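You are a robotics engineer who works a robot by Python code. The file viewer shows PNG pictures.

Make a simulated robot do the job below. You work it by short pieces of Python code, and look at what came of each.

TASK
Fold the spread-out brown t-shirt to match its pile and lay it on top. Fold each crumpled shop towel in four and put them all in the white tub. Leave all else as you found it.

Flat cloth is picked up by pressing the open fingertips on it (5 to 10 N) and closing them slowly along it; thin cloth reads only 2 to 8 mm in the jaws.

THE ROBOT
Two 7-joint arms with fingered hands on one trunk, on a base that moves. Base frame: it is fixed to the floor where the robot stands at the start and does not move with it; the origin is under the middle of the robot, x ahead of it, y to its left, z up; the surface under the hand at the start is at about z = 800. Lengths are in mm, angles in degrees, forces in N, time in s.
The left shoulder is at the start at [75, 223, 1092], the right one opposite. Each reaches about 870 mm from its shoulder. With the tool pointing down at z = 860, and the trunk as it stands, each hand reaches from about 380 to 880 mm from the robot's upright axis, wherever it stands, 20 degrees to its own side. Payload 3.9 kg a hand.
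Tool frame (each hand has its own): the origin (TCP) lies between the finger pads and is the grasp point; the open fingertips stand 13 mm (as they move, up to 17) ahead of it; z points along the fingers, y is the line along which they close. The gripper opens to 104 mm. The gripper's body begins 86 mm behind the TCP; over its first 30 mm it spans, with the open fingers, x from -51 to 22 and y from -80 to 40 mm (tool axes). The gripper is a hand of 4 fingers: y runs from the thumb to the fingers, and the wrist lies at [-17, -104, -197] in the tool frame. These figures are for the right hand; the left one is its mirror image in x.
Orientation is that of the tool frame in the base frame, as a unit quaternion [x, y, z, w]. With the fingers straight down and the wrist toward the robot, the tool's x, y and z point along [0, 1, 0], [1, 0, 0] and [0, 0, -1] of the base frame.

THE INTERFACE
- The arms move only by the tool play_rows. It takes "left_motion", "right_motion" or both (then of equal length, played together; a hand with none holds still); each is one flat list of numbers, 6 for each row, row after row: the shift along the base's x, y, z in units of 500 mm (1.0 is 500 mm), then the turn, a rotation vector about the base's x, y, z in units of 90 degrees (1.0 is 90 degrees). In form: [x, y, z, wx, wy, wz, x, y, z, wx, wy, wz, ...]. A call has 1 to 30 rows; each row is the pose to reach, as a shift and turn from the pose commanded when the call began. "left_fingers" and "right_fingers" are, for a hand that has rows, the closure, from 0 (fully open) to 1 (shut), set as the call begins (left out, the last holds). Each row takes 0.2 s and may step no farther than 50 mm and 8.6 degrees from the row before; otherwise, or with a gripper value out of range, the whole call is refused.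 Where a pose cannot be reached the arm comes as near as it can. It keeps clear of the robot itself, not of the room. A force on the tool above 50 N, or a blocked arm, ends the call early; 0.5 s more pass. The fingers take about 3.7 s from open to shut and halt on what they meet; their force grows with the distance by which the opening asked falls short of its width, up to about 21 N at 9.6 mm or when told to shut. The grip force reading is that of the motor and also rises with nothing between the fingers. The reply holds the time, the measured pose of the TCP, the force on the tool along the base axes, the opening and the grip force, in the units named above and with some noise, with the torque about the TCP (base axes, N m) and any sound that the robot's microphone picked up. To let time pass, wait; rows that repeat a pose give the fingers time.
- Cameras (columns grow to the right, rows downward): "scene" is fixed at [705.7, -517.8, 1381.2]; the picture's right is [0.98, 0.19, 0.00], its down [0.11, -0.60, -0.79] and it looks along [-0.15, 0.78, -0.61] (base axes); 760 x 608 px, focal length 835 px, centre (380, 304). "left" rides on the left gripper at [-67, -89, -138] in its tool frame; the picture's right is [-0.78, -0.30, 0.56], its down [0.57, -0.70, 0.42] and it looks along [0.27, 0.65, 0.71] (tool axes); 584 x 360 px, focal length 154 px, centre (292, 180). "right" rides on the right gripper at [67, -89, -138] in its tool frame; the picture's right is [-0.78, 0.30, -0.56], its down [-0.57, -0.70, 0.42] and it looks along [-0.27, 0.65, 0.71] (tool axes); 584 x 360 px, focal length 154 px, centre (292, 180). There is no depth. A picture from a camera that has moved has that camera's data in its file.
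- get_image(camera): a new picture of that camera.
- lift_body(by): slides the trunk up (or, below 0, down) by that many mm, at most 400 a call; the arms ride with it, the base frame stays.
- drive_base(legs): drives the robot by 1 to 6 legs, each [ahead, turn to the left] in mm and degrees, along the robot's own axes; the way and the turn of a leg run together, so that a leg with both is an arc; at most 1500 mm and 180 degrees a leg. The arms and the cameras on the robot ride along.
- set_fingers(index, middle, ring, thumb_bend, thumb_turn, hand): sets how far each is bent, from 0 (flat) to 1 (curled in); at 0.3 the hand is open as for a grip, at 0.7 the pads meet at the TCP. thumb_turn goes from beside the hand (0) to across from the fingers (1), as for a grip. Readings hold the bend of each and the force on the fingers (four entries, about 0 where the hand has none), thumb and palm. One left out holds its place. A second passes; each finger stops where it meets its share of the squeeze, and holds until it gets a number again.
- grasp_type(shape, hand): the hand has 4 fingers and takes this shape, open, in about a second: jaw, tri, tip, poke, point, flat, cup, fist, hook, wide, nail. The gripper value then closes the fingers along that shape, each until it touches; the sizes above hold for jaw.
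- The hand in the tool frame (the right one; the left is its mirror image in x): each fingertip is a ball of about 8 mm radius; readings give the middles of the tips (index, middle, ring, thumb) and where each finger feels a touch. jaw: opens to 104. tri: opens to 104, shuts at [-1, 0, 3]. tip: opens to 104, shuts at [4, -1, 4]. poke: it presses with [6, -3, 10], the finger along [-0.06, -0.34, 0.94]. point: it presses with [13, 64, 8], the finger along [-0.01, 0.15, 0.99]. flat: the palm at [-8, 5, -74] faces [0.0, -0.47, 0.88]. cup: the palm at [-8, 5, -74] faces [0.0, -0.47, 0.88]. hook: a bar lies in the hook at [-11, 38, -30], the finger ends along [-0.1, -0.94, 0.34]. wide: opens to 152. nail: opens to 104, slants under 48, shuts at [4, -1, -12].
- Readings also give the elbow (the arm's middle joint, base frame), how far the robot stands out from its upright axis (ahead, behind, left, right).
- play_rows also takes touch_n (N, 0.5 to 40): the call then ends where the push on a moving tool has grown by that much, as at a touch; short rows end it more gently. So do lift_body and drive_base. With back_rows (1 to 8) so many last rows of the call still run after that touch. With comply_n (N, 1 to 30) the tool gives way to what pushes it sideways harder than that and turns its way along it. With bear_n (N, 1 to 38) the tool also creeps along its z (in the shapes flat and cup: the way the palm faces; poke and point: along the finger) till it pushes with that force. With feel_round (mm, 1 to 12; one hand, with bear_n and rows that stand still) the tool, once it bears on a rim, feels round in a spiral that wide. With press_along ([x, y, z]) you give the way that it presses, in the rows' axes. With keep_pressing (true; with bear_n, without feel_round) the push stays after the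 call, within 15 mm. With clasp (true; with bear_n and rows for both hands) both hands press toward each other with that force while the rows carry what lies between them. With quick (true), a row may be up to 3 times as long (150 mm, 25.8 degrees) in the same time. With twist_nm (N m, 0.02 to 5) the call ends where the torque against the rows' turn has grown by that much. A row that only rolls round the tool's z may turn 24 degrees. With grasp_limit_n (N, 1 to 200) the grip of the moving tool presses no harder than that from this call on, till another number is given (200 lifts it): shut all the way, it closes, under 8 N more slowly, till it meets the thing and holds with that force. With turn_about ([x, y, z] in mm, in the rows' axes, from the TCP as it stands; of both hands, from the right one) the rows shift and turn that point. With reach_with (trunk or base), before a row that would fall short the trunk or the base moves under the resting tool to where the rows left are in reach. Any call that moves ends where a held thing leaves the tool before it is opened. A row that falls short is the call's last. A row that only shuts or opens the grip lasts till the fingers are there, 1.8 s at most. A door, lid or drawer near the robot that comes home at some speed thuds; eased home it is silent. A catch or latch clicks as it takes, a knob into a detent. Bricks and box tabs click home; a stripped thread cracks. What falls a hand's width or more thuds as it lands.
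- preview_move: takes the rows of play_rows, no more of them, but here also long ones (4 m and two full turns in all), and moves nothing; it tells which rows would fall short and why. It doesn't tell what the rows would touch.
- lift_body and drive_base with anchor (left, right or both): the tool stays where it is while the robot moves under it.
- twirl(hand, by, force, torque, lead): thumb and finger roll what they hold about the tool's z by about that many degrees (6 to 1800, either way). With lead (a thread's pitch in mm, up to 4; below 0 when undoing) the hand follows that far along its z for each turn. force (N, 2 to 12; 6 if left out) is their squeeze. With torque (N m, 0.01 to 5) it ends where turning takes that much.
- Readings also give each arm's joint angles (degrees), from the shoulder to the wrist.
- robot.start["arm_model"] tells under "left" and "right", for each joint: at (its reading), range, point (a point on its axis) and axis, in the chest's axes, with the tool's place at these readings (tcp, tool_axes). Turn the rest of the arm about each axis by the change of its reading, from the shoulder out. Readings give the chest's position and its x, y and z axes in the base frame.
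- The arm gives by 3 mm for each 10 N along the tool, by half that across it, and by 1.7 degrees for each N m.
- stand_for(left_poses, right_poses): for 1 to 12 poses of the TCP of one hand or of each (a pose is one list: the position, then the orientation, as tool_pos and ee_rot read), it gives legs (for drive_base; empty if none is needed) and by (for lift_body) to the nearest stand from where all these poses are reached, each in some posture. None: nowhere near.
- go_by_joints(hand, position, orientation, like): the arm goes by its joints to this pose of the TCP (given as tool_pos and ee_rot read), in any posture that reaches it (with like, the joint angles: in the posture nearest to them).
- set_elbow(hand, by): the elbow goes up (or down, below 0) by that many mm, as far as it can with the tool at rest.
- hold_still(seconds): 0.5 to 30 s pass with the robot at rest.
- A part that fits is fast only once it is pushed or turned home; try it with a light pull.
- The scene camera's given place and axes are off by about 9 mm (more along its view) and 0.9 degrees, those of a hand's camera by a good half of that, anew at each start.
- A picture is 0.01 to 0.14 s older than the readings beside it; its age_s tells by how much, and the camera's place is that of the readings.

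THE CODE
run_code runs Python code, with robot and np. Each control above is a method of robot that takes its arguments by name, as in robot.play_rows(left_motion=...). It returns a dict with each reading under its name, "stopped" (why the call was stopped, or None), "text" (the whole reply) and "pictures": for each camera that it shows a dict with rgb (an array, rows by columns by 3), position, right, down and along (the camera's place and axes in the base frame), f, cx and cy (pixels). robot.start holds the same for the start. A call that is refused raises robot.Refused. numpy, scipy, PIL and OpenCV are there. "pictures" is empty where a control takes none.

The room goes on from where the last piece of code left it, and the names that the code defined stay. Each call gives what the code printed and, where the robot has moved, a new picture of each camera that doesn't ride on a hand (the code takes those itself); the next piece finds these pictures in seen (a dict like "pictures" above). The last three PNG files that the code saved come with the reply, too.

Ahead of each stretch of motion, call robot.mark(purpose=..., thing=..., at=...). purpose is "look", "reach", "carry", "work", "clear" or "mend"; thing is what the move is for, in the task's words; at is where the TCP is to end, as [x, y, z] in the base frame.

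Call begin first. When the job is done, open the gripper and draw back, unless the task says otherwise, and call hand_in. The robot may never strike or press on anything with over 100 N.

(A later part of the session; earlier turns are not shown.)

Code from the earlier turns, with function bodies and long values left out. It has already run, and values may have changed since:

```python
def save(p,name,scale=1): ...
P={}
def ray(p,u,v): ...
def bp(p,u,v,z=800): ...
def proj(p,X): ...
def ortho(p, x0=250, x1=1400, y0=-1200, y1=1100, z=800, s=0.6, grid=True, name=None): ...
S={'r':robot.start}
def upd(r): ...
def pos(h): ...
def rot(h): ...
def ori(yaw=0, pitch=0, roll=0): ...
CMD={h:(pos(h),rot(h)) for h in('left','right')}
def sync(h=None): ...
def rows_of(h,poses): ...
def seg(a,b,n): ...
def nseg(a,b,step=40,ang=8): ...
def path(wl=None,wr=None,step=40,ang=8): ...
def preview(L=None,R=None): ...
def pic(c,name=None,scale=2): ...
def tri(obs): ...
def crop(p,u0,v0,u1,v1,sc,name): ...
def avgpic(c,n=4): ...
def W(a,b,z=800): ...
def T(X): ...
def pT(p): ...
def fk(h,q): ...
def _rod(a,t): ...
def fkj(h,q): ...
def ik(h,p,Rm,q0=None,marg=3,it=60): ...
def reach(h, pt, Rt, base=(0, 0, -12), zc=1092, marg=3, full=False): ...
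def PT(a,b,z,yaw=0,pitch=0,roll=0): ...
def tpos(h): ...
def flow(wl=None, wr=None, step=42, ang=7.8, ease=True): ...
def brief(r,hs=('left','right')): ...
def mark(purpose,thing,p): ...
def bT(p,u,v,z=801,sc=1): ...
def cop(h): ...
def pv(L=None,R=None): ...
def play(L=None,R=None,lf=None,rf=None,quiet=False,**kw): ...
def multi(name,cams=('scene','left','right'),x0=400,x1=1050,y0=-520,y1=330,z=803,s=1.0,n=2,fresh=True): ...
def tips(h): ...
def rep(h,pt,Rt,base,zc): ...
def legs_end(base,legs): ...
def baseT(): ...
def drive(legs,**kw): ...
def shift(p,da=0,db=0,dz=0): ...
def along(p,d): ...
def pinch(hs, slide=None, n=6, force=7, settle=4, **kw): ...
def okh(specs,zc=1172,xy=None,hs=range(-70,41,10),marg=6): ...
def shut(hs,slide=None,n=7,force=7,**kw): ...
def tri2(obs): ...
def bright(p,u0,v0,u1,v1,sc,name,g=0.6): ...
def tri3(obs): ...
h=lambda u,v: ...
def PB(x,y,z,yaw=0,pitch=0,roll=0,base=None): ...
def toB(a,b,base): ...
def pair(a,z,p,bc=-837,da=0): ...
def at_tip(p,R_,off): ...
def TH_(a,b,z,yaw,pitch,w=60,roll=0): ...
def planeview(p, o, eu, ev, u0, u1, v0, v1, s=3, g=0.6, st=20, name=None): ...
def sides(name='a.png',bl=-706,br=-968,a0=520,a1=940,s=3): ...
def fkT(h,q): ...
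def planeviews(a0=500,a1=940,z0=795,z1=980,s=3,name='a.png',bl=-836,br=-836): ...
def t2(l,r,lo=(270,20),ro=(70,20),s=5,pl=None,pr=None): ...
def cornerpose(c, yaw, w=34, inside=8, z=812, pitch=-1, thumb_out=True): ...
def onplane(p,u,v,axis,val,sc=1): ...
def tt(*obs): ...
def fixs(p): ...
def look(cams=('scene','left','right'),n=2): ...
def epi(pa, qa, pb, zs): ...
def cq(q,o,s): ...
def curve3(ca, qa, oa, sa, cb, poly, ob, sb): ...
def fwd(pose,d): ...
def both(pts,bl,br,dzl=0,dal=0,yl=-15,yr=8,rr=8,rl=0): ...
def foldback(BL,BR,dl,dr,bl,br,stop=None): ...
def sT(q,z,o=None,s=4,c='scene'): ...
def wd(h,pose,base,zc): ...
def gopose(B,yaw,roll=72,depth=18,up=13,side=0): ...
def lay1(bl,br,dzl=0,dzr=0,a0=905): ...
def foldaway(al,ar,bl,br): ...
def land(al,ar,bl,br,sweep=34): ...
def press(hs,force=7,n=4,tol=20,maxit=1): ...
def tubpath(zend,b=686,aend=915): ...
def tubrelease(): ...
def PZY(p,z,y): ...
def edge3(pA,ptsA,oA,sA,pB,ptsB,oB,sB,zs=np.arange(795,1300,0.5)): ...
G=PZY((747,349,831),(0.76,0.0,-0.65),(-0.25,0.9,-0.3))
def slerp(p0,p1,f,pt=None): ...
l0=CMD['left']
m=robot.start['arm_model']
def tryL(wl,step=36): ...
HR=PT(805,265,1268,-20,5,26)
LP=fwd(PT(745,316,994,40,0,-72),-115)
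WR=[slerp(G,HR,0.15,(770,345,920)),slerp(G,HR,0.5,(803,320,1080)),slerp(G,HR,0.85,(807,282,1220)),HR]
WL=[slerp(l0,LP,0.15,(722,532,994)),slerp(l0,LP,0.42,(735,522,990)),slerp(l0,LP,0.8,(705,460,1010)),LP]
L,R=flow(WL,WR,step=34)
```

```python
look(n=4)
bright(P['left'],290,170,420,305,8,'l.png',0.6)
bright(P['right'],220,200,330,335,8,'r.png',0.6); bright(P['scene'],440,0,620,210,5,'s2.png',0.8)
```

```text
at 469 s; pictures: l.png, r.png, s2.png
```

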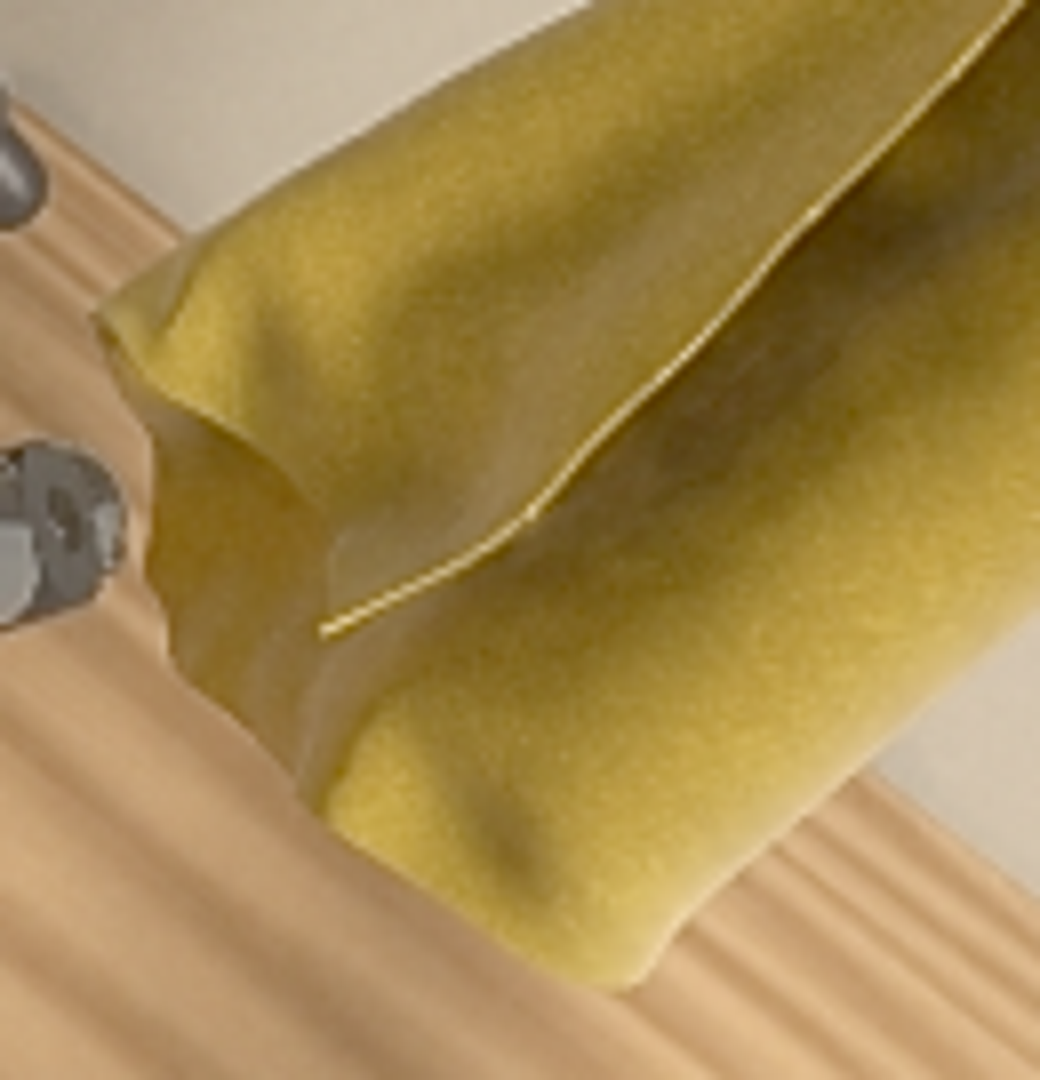

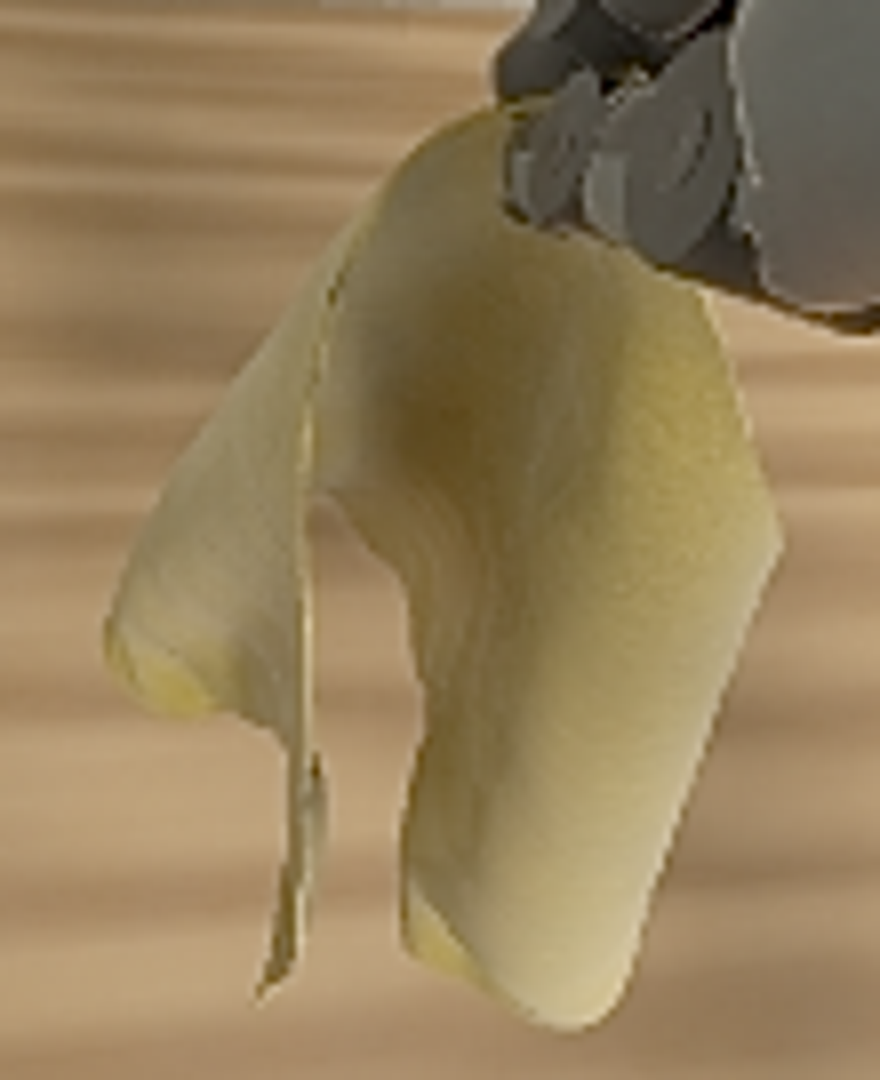

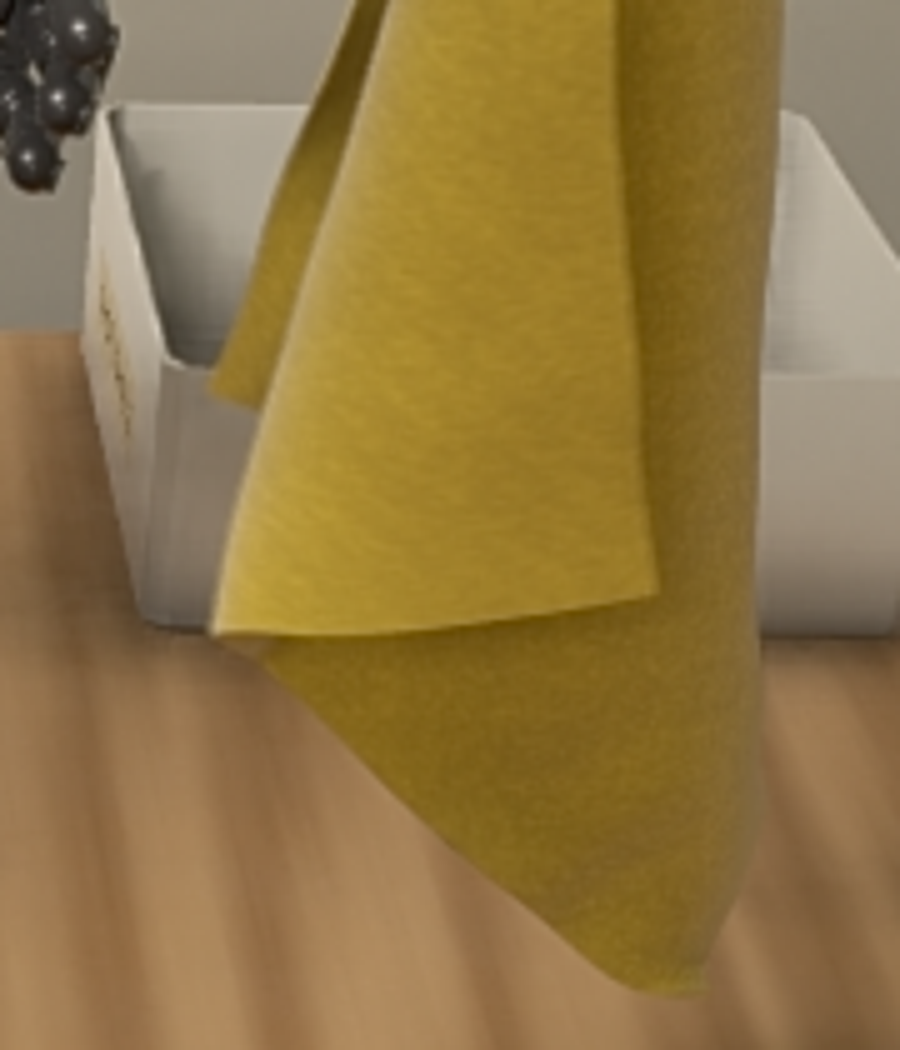

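```python
oL,oR,oS=(290,170),(220,200),(440,0)
print('corner',tt(('scene',(208,390),oS,5),('left',(320,632),oL,8),('right',(256,1000),oR,8)))
print(tt(('scene',(208,390),oS,5),('left',(320,632),oL,8)))
edge3(P['scene'],[(235,320),(262,230),(300,130),(355,5)],oS,5,P['left'],[(320,632),(450,570),(530,515),(620,420),(720,320),(820,200),(1020,10)],oL,8)
print('bottom edge')
edge3(P['left'],[(328,570),(325,520),(280,465),(220,420),(150,375)],oL,8,P['right'],[(256,1000),(300,930),(325,830),(315,765),(285,745),(240,715),(180,715),(110,660)],oR,8)
print('right lobe',tt(('scene',(213,632),oS,5),('left',(620,988),oL,8),('right',(575,1030),oR,8)))
print('other corner',tt(('scene',(660,595),oS,5),('right',(785,540),oR,8)))
```

```text
corner (array([719., 305., 982.]), [[1.6, -0.8], [-0.2, 1.0], [-0.2, 0.6]])
(array([718., 305., 982.]), [[1.0, -1.1], [-0.4, 1.1]])
(235, 320) [ 722.  301. 1000.] 0.1
(262, 230) [ 726.  297. 1023.] 0.1
(300, 130) [ 733.  296. 1047.] 0.0
(355, 5) [ 743.  296. 1075.] 0.1
bottom edge
(328, 570) [761. 290. 966.] 0.1
(325, 520) [770. 295. 970.] 0.1
(280, 465) [778. 308. 968.] 0.1
(220, 420) [783. 324. 964.] 0.1
(150, 375) [792. 342. 956.] 0.0
right lobe (array([709., 217., 964.]), [[-0.8, -3.2], [-2.8, 0.8], [1.7, -1.6]])
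other corner (array([ 802.,  152., 1001.]), [[8.5, -1.8], [0.0, 4.1]])
at 469 s; pictures: none, as the robot has not moved
```

```python
GL=gopose((719,304,982),60,roll=-72,depth=19,up=14)
print(T(GL[0]))
mid=slerp(CMD['left'],GL,0.75,T(fwd(GL,-52)[0]))
L,_=flow([mid,GL],None,step=24)
if pv(L,None):
    mark('reach','yellow shop towel',GL)
    r=play(L,None)
    look(n=2); bright(P['left'],220,120,400,300,5,'l.png',0.6); bright(P['right'],200,200,340,360,6,'r.png',0.6); bright(P['scene'],400,0,620,210,4,'s2.png',0.8)
```

```text
[735.45448267 294.5        996.        ]
every row is in reach
t=471.2 stopped=None
  left: T=[734.9 293.6 995.5] F=[-0.5, 0.3, -0.3] w=32.4 gf=0.1 ff=[0.0, 0.0, 0.0, 0.1, 0.0, 0.0] elbowT=[247. 484. 937.]
at 471 s; pictures: scene, l.png, r.png, s2.png
```

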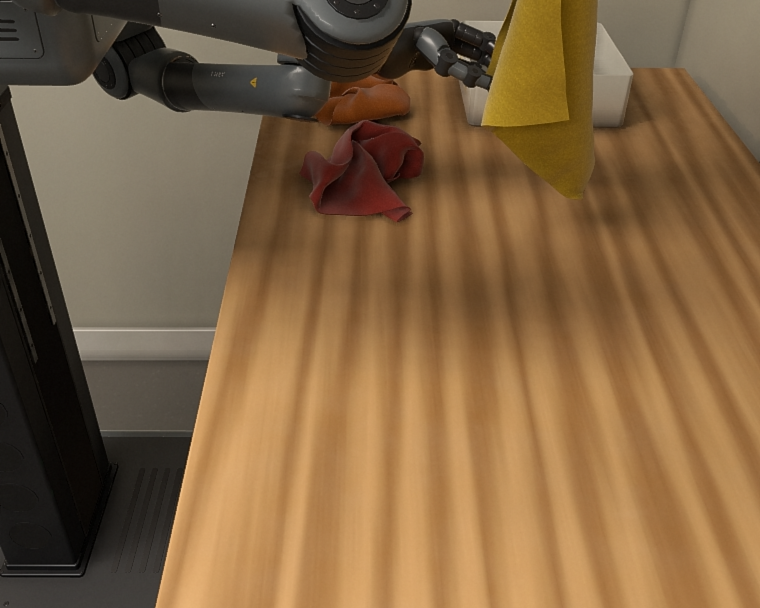

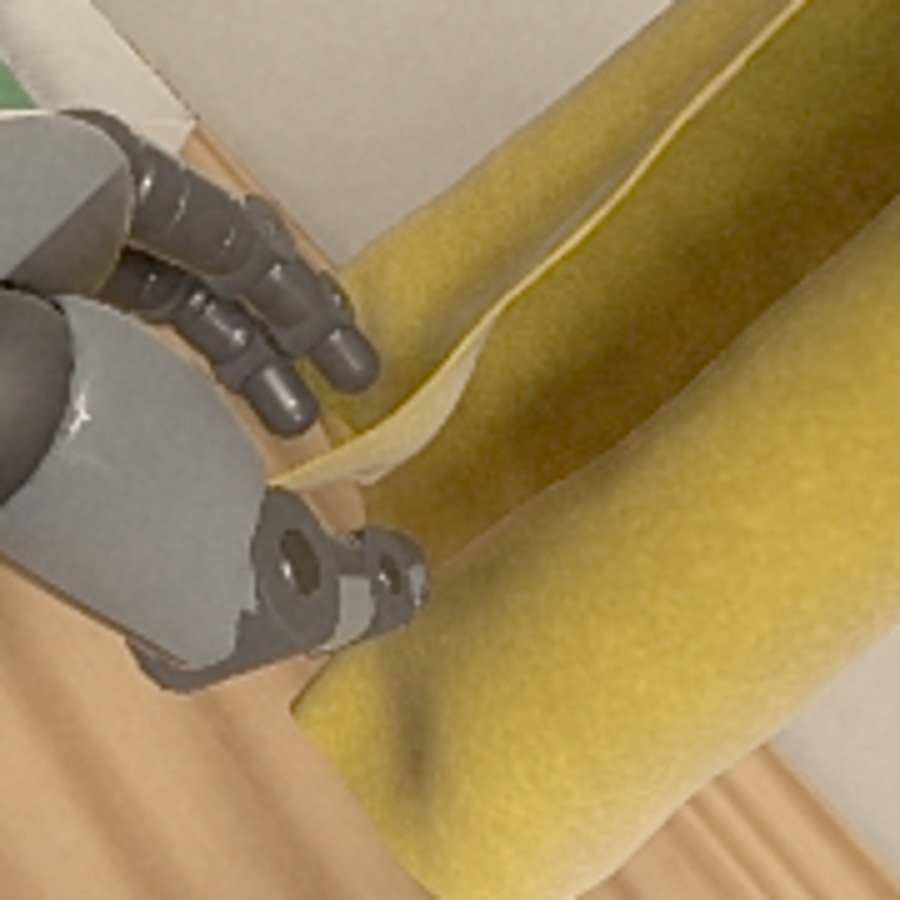

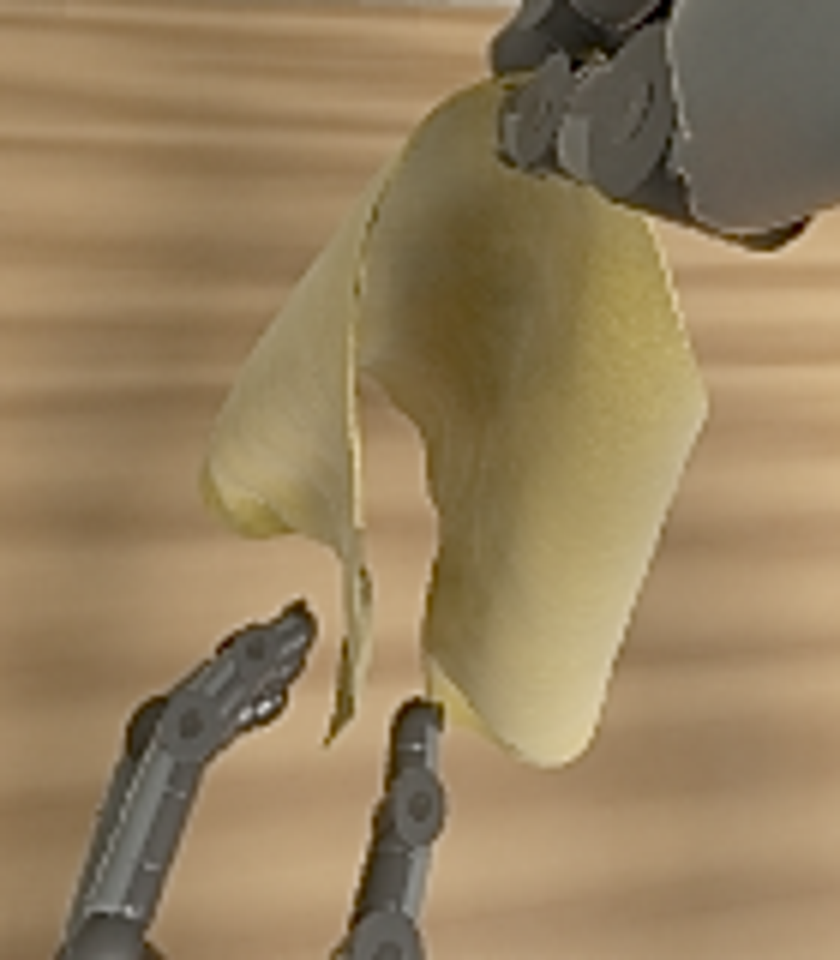

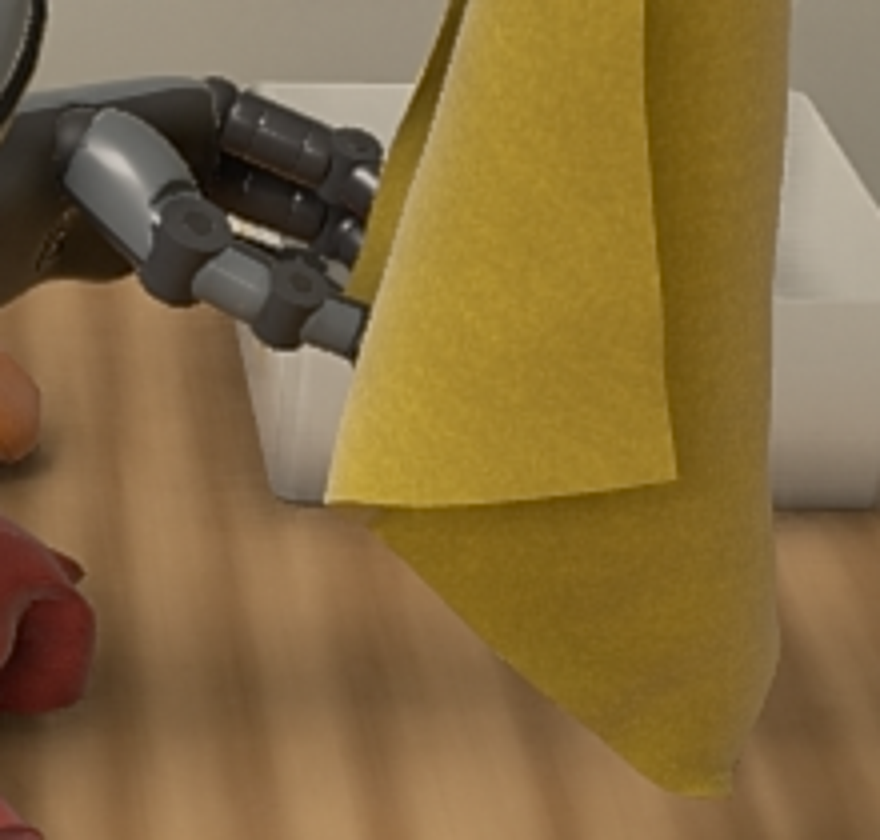

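```python
r=play([GL]*6,None,lf=1)
l0,r0=CMD['left'],CMD['right']
l1,r1=PT(885,225,1150,-5,15,-8),PT(885,-57,1150,5,15,25)
WL=[slerp(l0,l1,0.25,(765,297,1050)),slerp(l0,l1,0.55,(808,283,1108)),l1]
WR=[slerp(r0,r1,0.25,(822,170,1272)),slerp(r0,r1,0.55,(848,68,1252)),r1]
L,R=flow(WL,WR,step=30)
print(len(L),[int(np.linalg.norm(a[0]-b[0])) for a,b in zip(L,R)])
if pv(L,R):
    mark('work','yellow shop towel',l1)
    r=play(L,R)
    look(n=2); save(P['left'],'l.png',2); save(P['right'],'r.png',2)
```

```text
t=473.6 stopped=None
  left: T=[735.  293.5 995.6] F=[-0.2, 0.3, 0.4] w=0.0 gf=21.1 ff=[0.1, 0.1, 0.0, 0.1, 0.0, 0.0] elbowT=[246. 484. 937.]
14 [277, 269, 264, 261, 259, 257, 259, 263, 267, 270, 273, 276, 280, 282]
every row is in reach
t=477.2 stopped=None
  left: T=[ 884.8  225.  1149.2] F=[0.0, -0.2, -0.4] w=0.0 gf=21.2 ff=[0.1, 0.0, 0.1, 0.0, 0.1, 0.1] elbowT=[ 545.  496. 1115.]
  right: T=[ 885.   -57.3 1150.3] F=[-0.9, -0.2, -0.3] w=0.0 gf=21.4 ff=[0.0, 0.0, 0.0, 0.0, 0.0, 0.0] elbowT=[ 467. -146. 1071.]
at 478 s; pictures: scene, l.png, r.png
```

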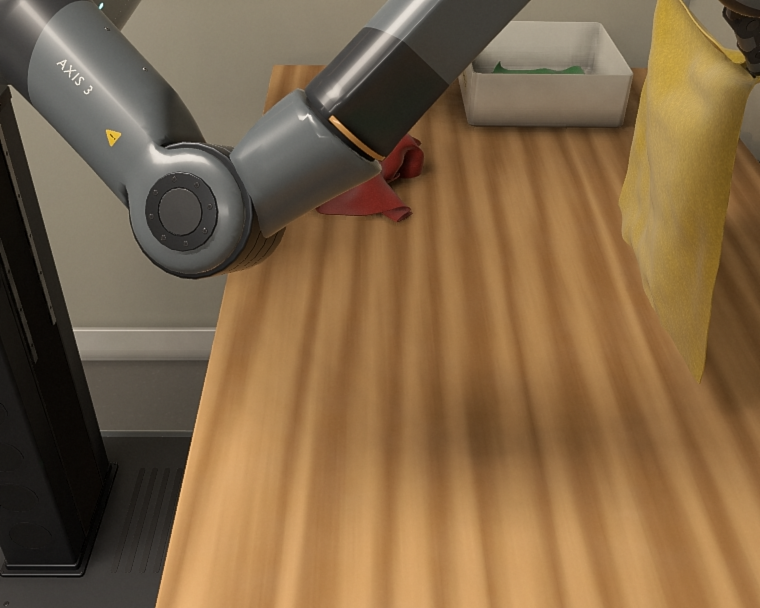

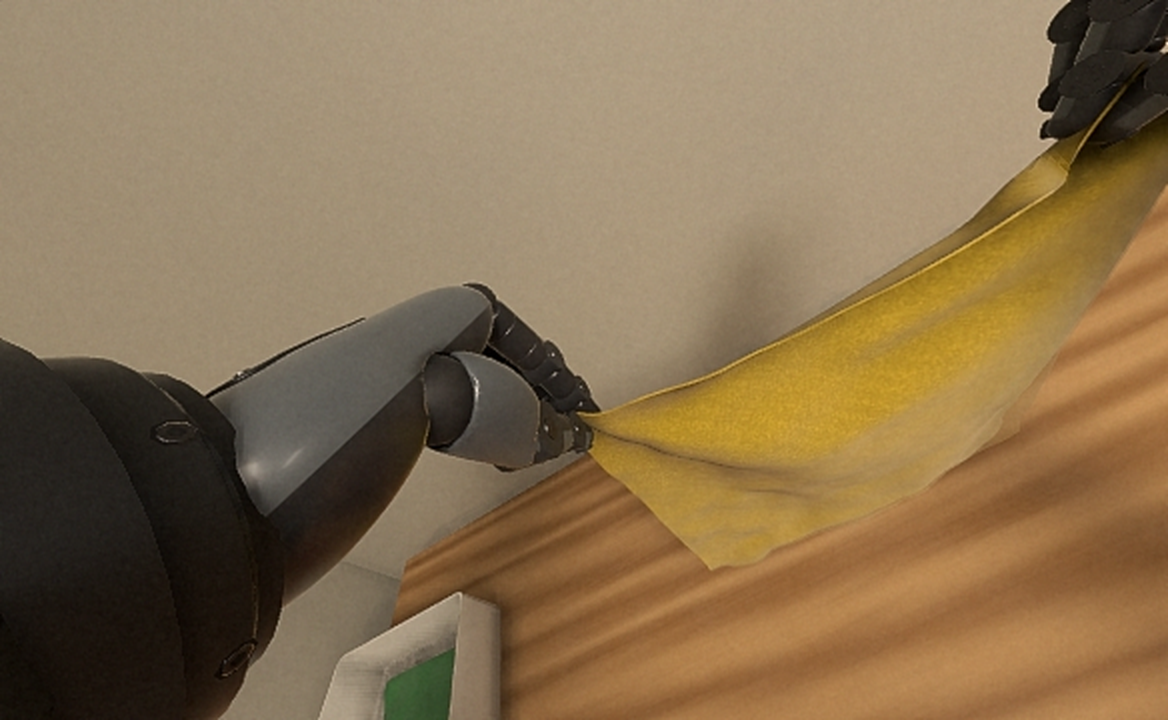

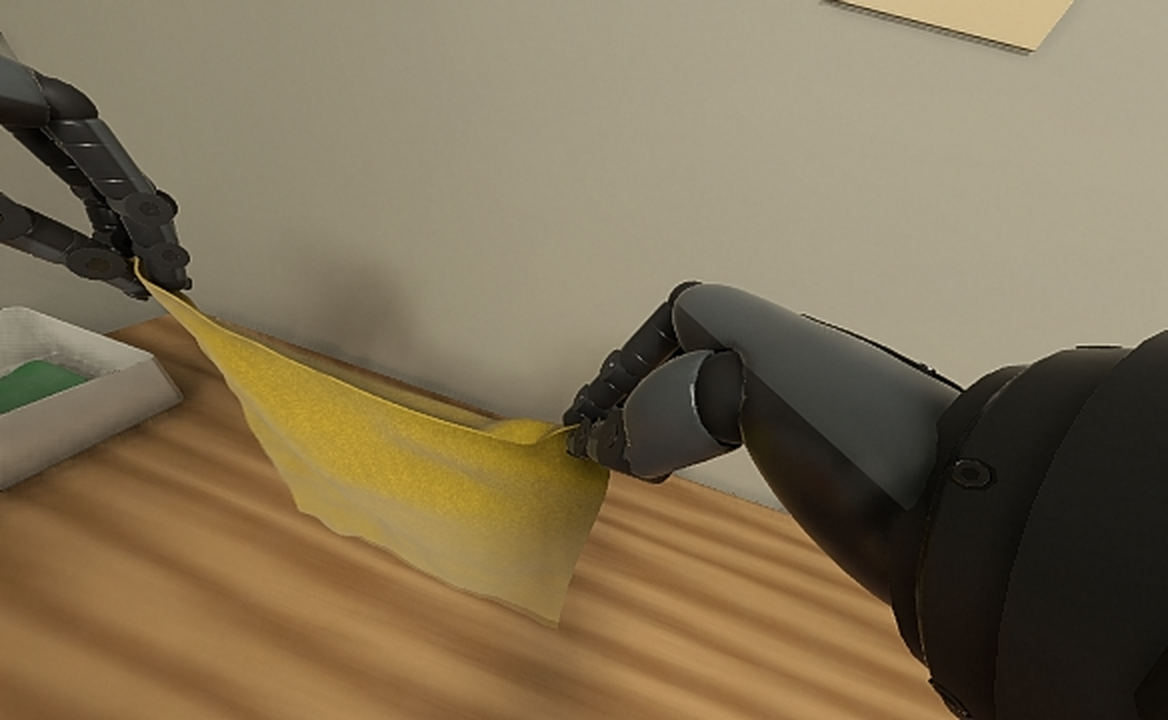

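```python
look(n=3)
Z=(0,0)
print('bl',tt(('left',(711,568),Z,2),('right',(299,510),Z,2)))
print('br',tt(('left',(1018,434),Z,2),('right',(557,628),Z,2),('scene',(701,383),Z,1)))
edge3(P['left'],[(640,400),(720,372),(820,322),(950,255),(1040,195),(1068,175)],Z,2,P['right'],[(140,275),(180,300),(240,340),(330,380),(420,412),(500,440),(530,442),(560,432)],Z,2)
bright(P['scene'],600,0,760,400,3,'s2.png',0.8)
```

```text
bl (array([889., 229., 849.]), [[0.7, 1.1], [0.7, -1.0]])
br (array([876., -97., 850.]), [[2.3, -1.3], [-0.2, -4.8], [-8.5, 2.7]])
(640, 400) [ 871.  190. 1154.] 0.1
(720, 372) [ 864.  150. 1149.] 0.1
(820, 322) [1012.  -22.  971.] 0.1
(950, 255) [ 905.  -23. 1089.] 0.1
(1040, 195) [ 879.  -30. 1126.] 0.1
(1068, 175) [ 873.  -33. 1135.] 0.0
at 479 s; pictures: s2.png
```

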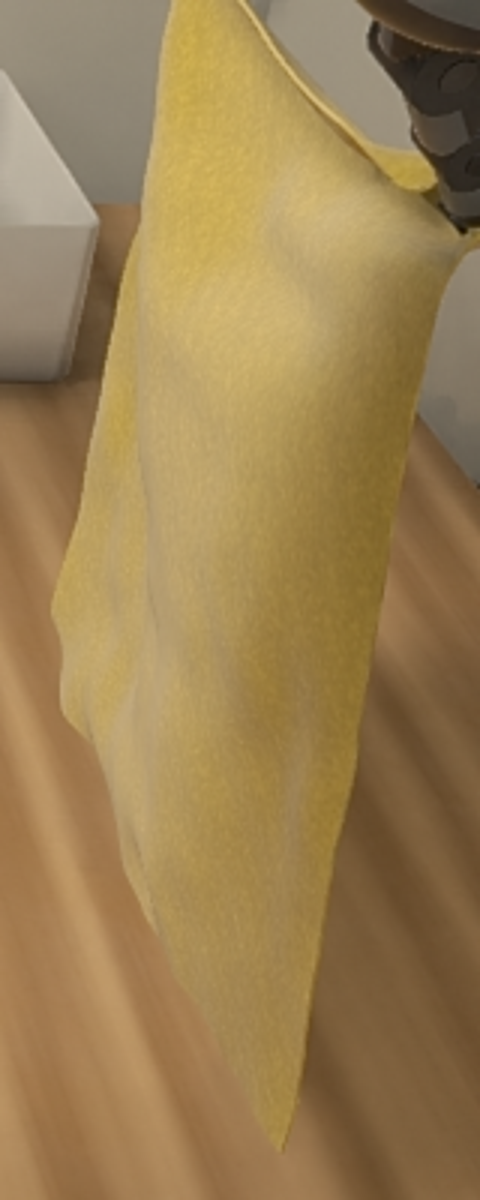

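```python
def lay1(bl,br,dzl=0,dzr=0,a0=905,rl=0,rr=8):
    pts=[(a0,1125,14),(a0-25,1104,13),(a0-65,1082,12),(a0-130,1036,10),(a0-205,970,8),(a0-255,927,5)]
    return flow([PT(a,bl,z+dzl,-3,p,rl) for a,z,p in pts],[PT(a,br,z+dzr,3,p,rr) for a,z,p in pts],step=26)
bl,br=226,-61
L,R=lay1(bl,br,rl=-6,rr=22)
if pv(L,R):
    mark('work','yellow shop towel',L[-1])
    r=play(L,R)
    look(n=3); save(P['left'],'l.png',2); save(P['right'],'r.png',2); bright(P['scene'],400,170,760,470,3,'s2.png',0.8)
```

```text
every row is in reach
t=483.2 stopped=None
  left: T=[650.3 226.  927. ] F=[-0.1, -0.6, -0.4] w=0.0 gf=21.4 ff=[0.0, 0.0, 0.0, 0.0, 0.1, 0.1] elbowT=[398. 567. 990.]
  right: T=[649.7 -61.2 927.2] F=[-0.7, 0.4, -0.1] w=0.0 gf=21.2 ff=[0.1, 0.0, 0.1, 0.1, 0.0, 0.0] elbowT=[ 203. -131.  975.]
at 483 s; pictures: scene, l.png, r.png, s2.png
```

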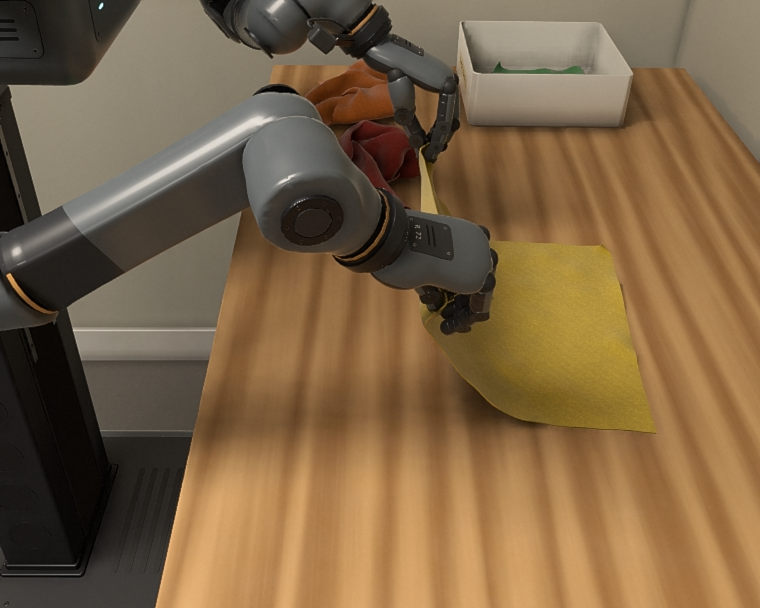

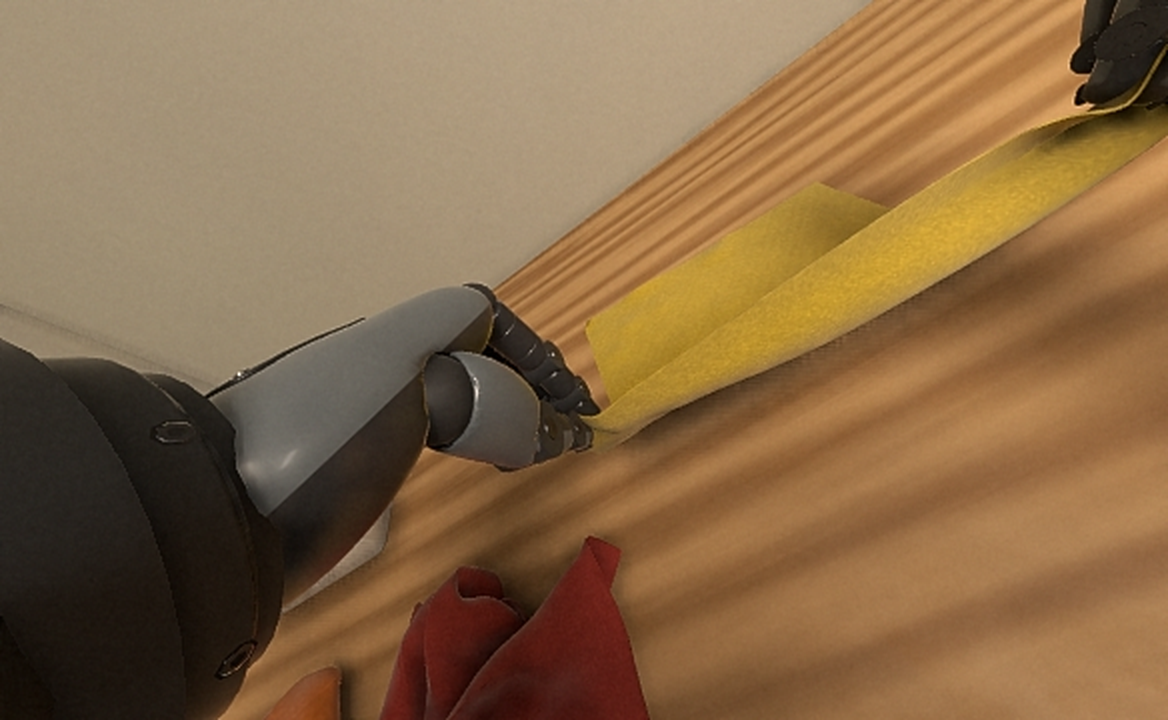

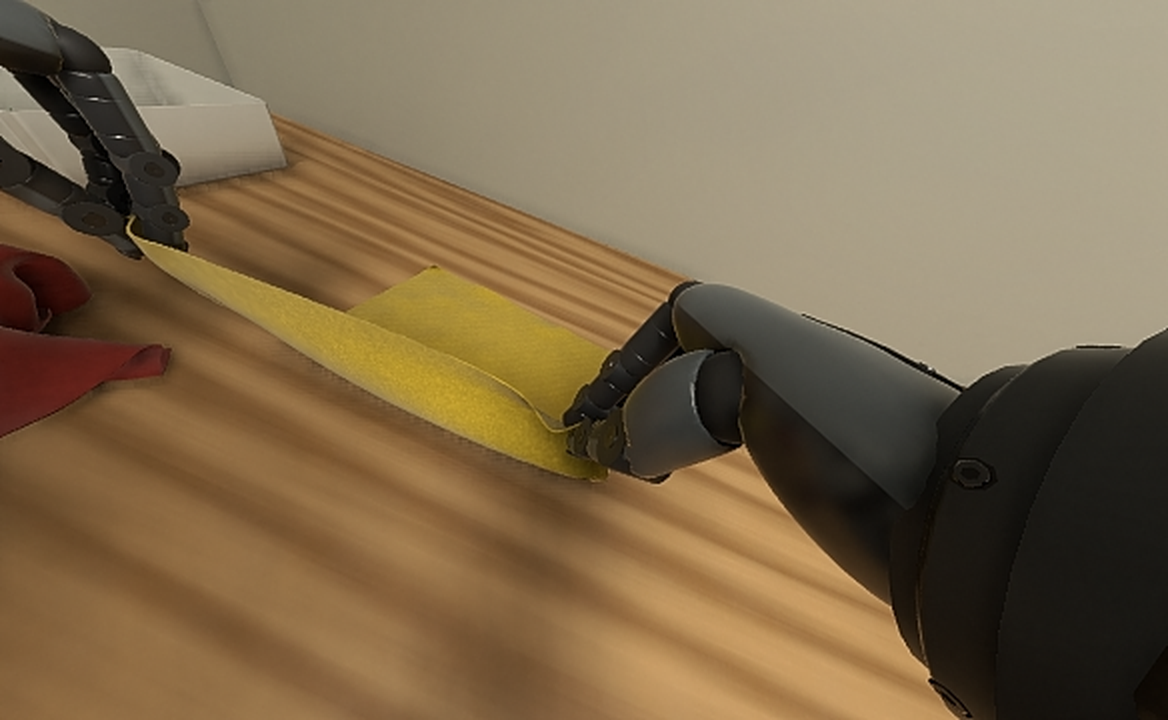

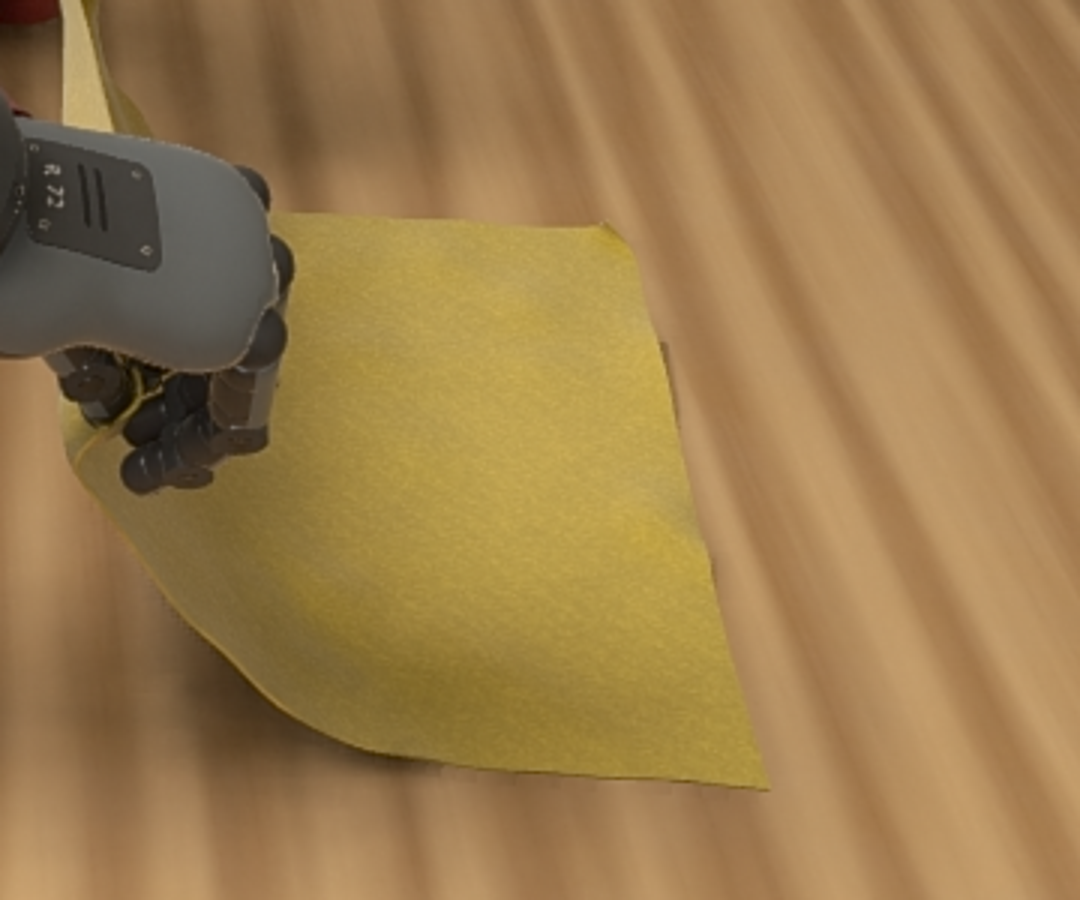

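```python
so=(400,170)
print('FL',sT((630,228),802,so,3),'FR',sT((770,790),802,so,3),'L edge',sT((280,212),802,so,3),'R edge',sT((440,765),802,so,3))
print(bT(P['left'],584,326,802,2),bT(P['left'],817,182,802,2),bT(P['right'],436,267,802,2))
```

```text
FL [879. 206. 802.] FR [ 849. -110.  802.] L edge [735. 221. 802.] R edge [747. -97. 802.]
[881.9 218.1 802. ] [ 854.8 -101.2  802. ] [876.7 206.  802. ]
at 483 s; pictures: none, as the robot has not moved
```

```python
def foldaway(A,B,th,rl=(0,0),rr=(8,0)):
    u=np.array([np.cos(np.radians(th)),np.sin(np.radians(th))])
    pts=[(-150,948,3),(-90,922,-4),(-42,880,-12),(-12,846,-20)]
    f=lambda r,i: r[0]+(r[1]-r[0])*i/3
    return flow([PT(*(np.array(A)+u*x),z,th-3+2*i,p,f(rl,i)) for i,(x,z,p) in enumerate(pts)],[PT(*(np.array(B)+u*x),z,th+3-2*i,p,f(rr,i)) for i,(x,z,p) in enumerate(pts)],step=28)
A,B,th=(853,198),(826,-88),-5.3
L,R=foldaway(A,B,th,rl=(-5,0),rr=(20,12))
if pv(L,R):
    mark('work','yellow shop towel',L[-1])
    r=play(L,R)
    look(n=3); save(P['left'],'l.png',2); save(P['right'],'r.png',2); bright(P['scene'],400,170,760,470,3,'s2.png',0.8)
```

```text
every row is in reach
t=486.5 stopped=None
  left: T=[841.2 199.5 845.5] F=[0.0, -1.5, -0.3] w=0.0 gf=21.4 ff=[0.0, 0.0, 0.1, 0.0, 0.1, 0.0] elbowT=[ 527.  425. 1075.]
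  right: T=[814.2 -87.  845.7] F=[0.0, 1.5, -0.6] w=0.0 gf=20.9 ff=[0.0, 0.1, 0.0, 0.1, 0.0, 0.0] elbowT=[ 425. -133. 1022.]
at 487 s; pictures: scene, l.png, r.png, s2.png
```

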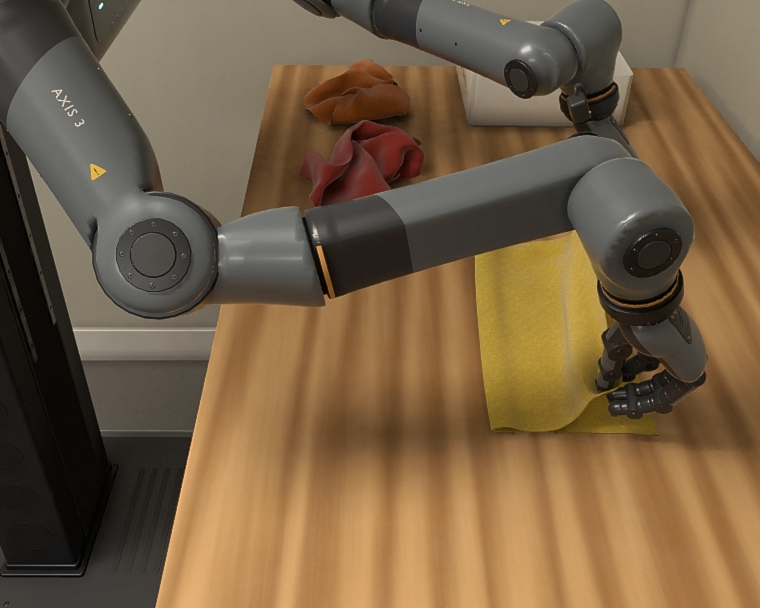

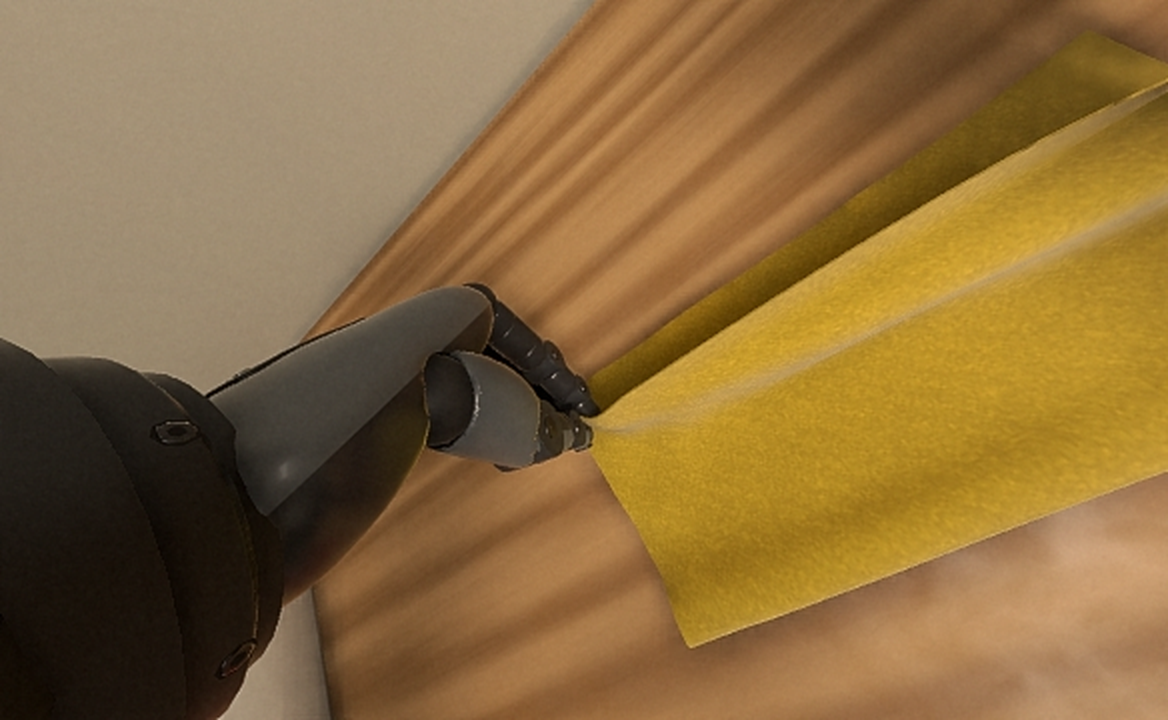

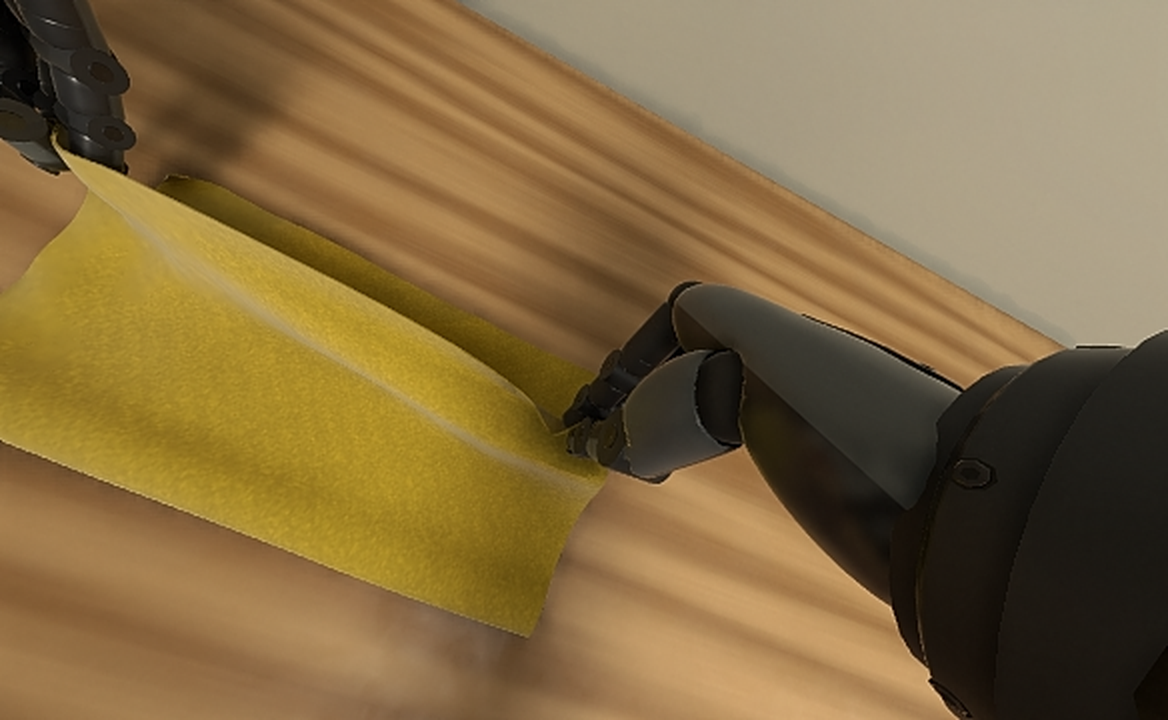

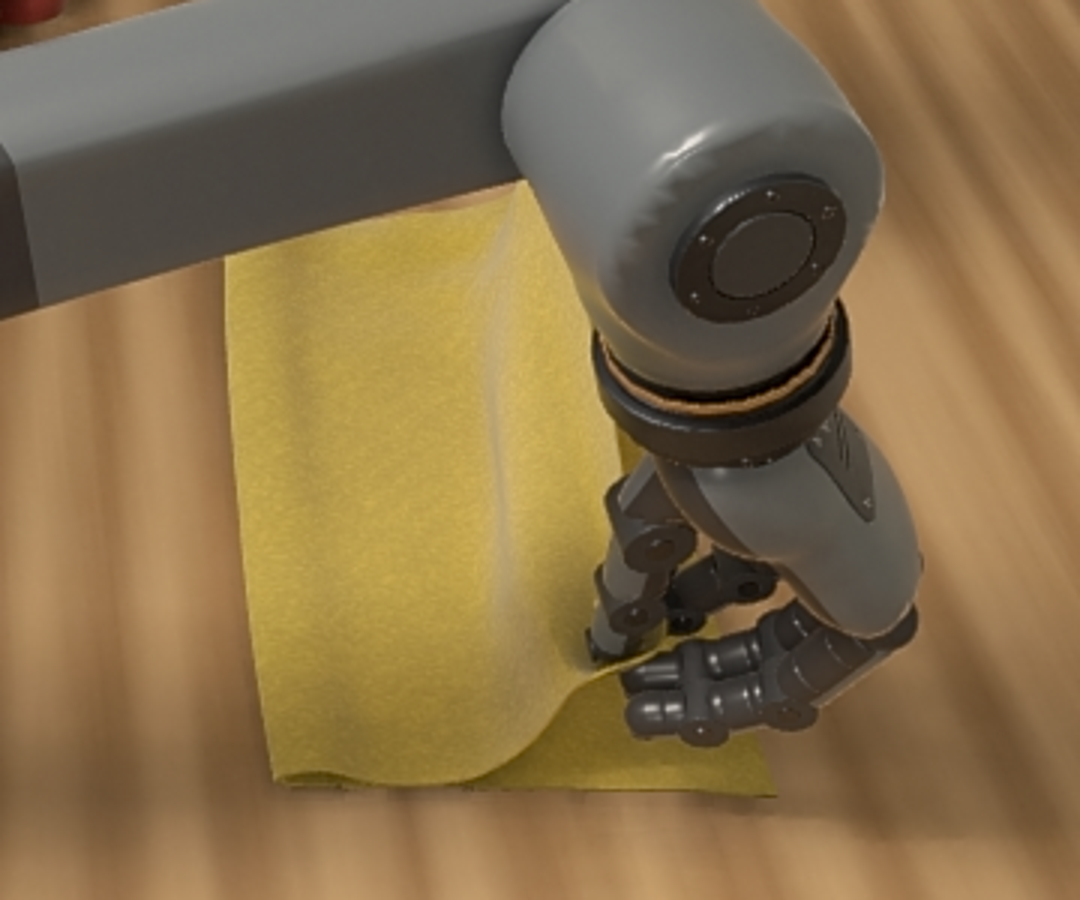

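```python
so=(400,170)
print('FR',sT((777,797),802,so,3),'fold R',sT((273,780),805,so,3),'fold L(ish)',sT((225,260),805,so,3))
print('left cam: fold L',bT(P['left'],690,648,805,2),'FR',bT(P['left'],1088,31,802,2), 'Ledge',bT(P['left'],640,530,806,2))
print('right cam: fold R',bT(P['right'],528,638,805,2),'FL',bT(P['right'],180,175,803,2),bT(P['right'],0,440,805,2))
```

```text
FR [ 850. -113.  802.] fold R [ 692. -106.  805.] fold L(ish) [708. 182. 805.]
left cam: fold L [713.2 226.9 805. ] FR [ 859.6 -103.9  802. ] Ledge [774.5 217.6 806. ]
right cam: fold R [ 697.8 -105.1  805. ] FL [866.6 204.  803. ] [709.5 162.  805. ]
at 487 s; pictures: none, as the robot has not moved
```

```python
def land(A,B,th,rl=0,rr=0,sweep=34,z=825):
    u=np.array([np.cos(np.radians(th)),np.sin(np.radians(th))]); v=np.array([-u[1],u[0]])
    l0,r0=PT(*A,z,th+3,-20,rl),PT(*B,z,th-3,-22,rr)
    L,R=flow([l0],[r0],step=10)
    l1,r1=shift(l0,*(u*sweep+v*6),3),shift(r0,*(u*sweep-v*6),3)
    L2=[l0]*3+seg(l0,l1,4)+seg(l1,shift(l1,4,2,35),2); R2=[r0]*3+seg(r0,r1,4)+seg(r1,shift(r1,4,-2,35),2)
    if pv(L+L2,R+R2):
        mark('work','yellow shop towel' if 'TOW' not in globals() else TOW,l0); play(L,R,quiet=True); mark('clear',TOW,R2[-1]); return play(L2,R2,lf=0.77,rf=0.77)
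TOW='yellow shop towel'
r=land((858,198),(826,-88),th,0,5,z=825.5)
look(n=3); save(P['left'],'l.png',2); save(P['right'],'r.png',2); bright(P['scene'],400,170,760,470,3,'s2.png',0.8)
```

```text
left hand would fall short: row 11 (row 11: the arm is stretched; short by 5.0 mm and 0.0 degrees; another posture of the arm reaches the last pose; with reach_with the robot looks for a place from which the rows are in reach)
at 487 s; pictures: scene, l.png, r.png, s2.png
```

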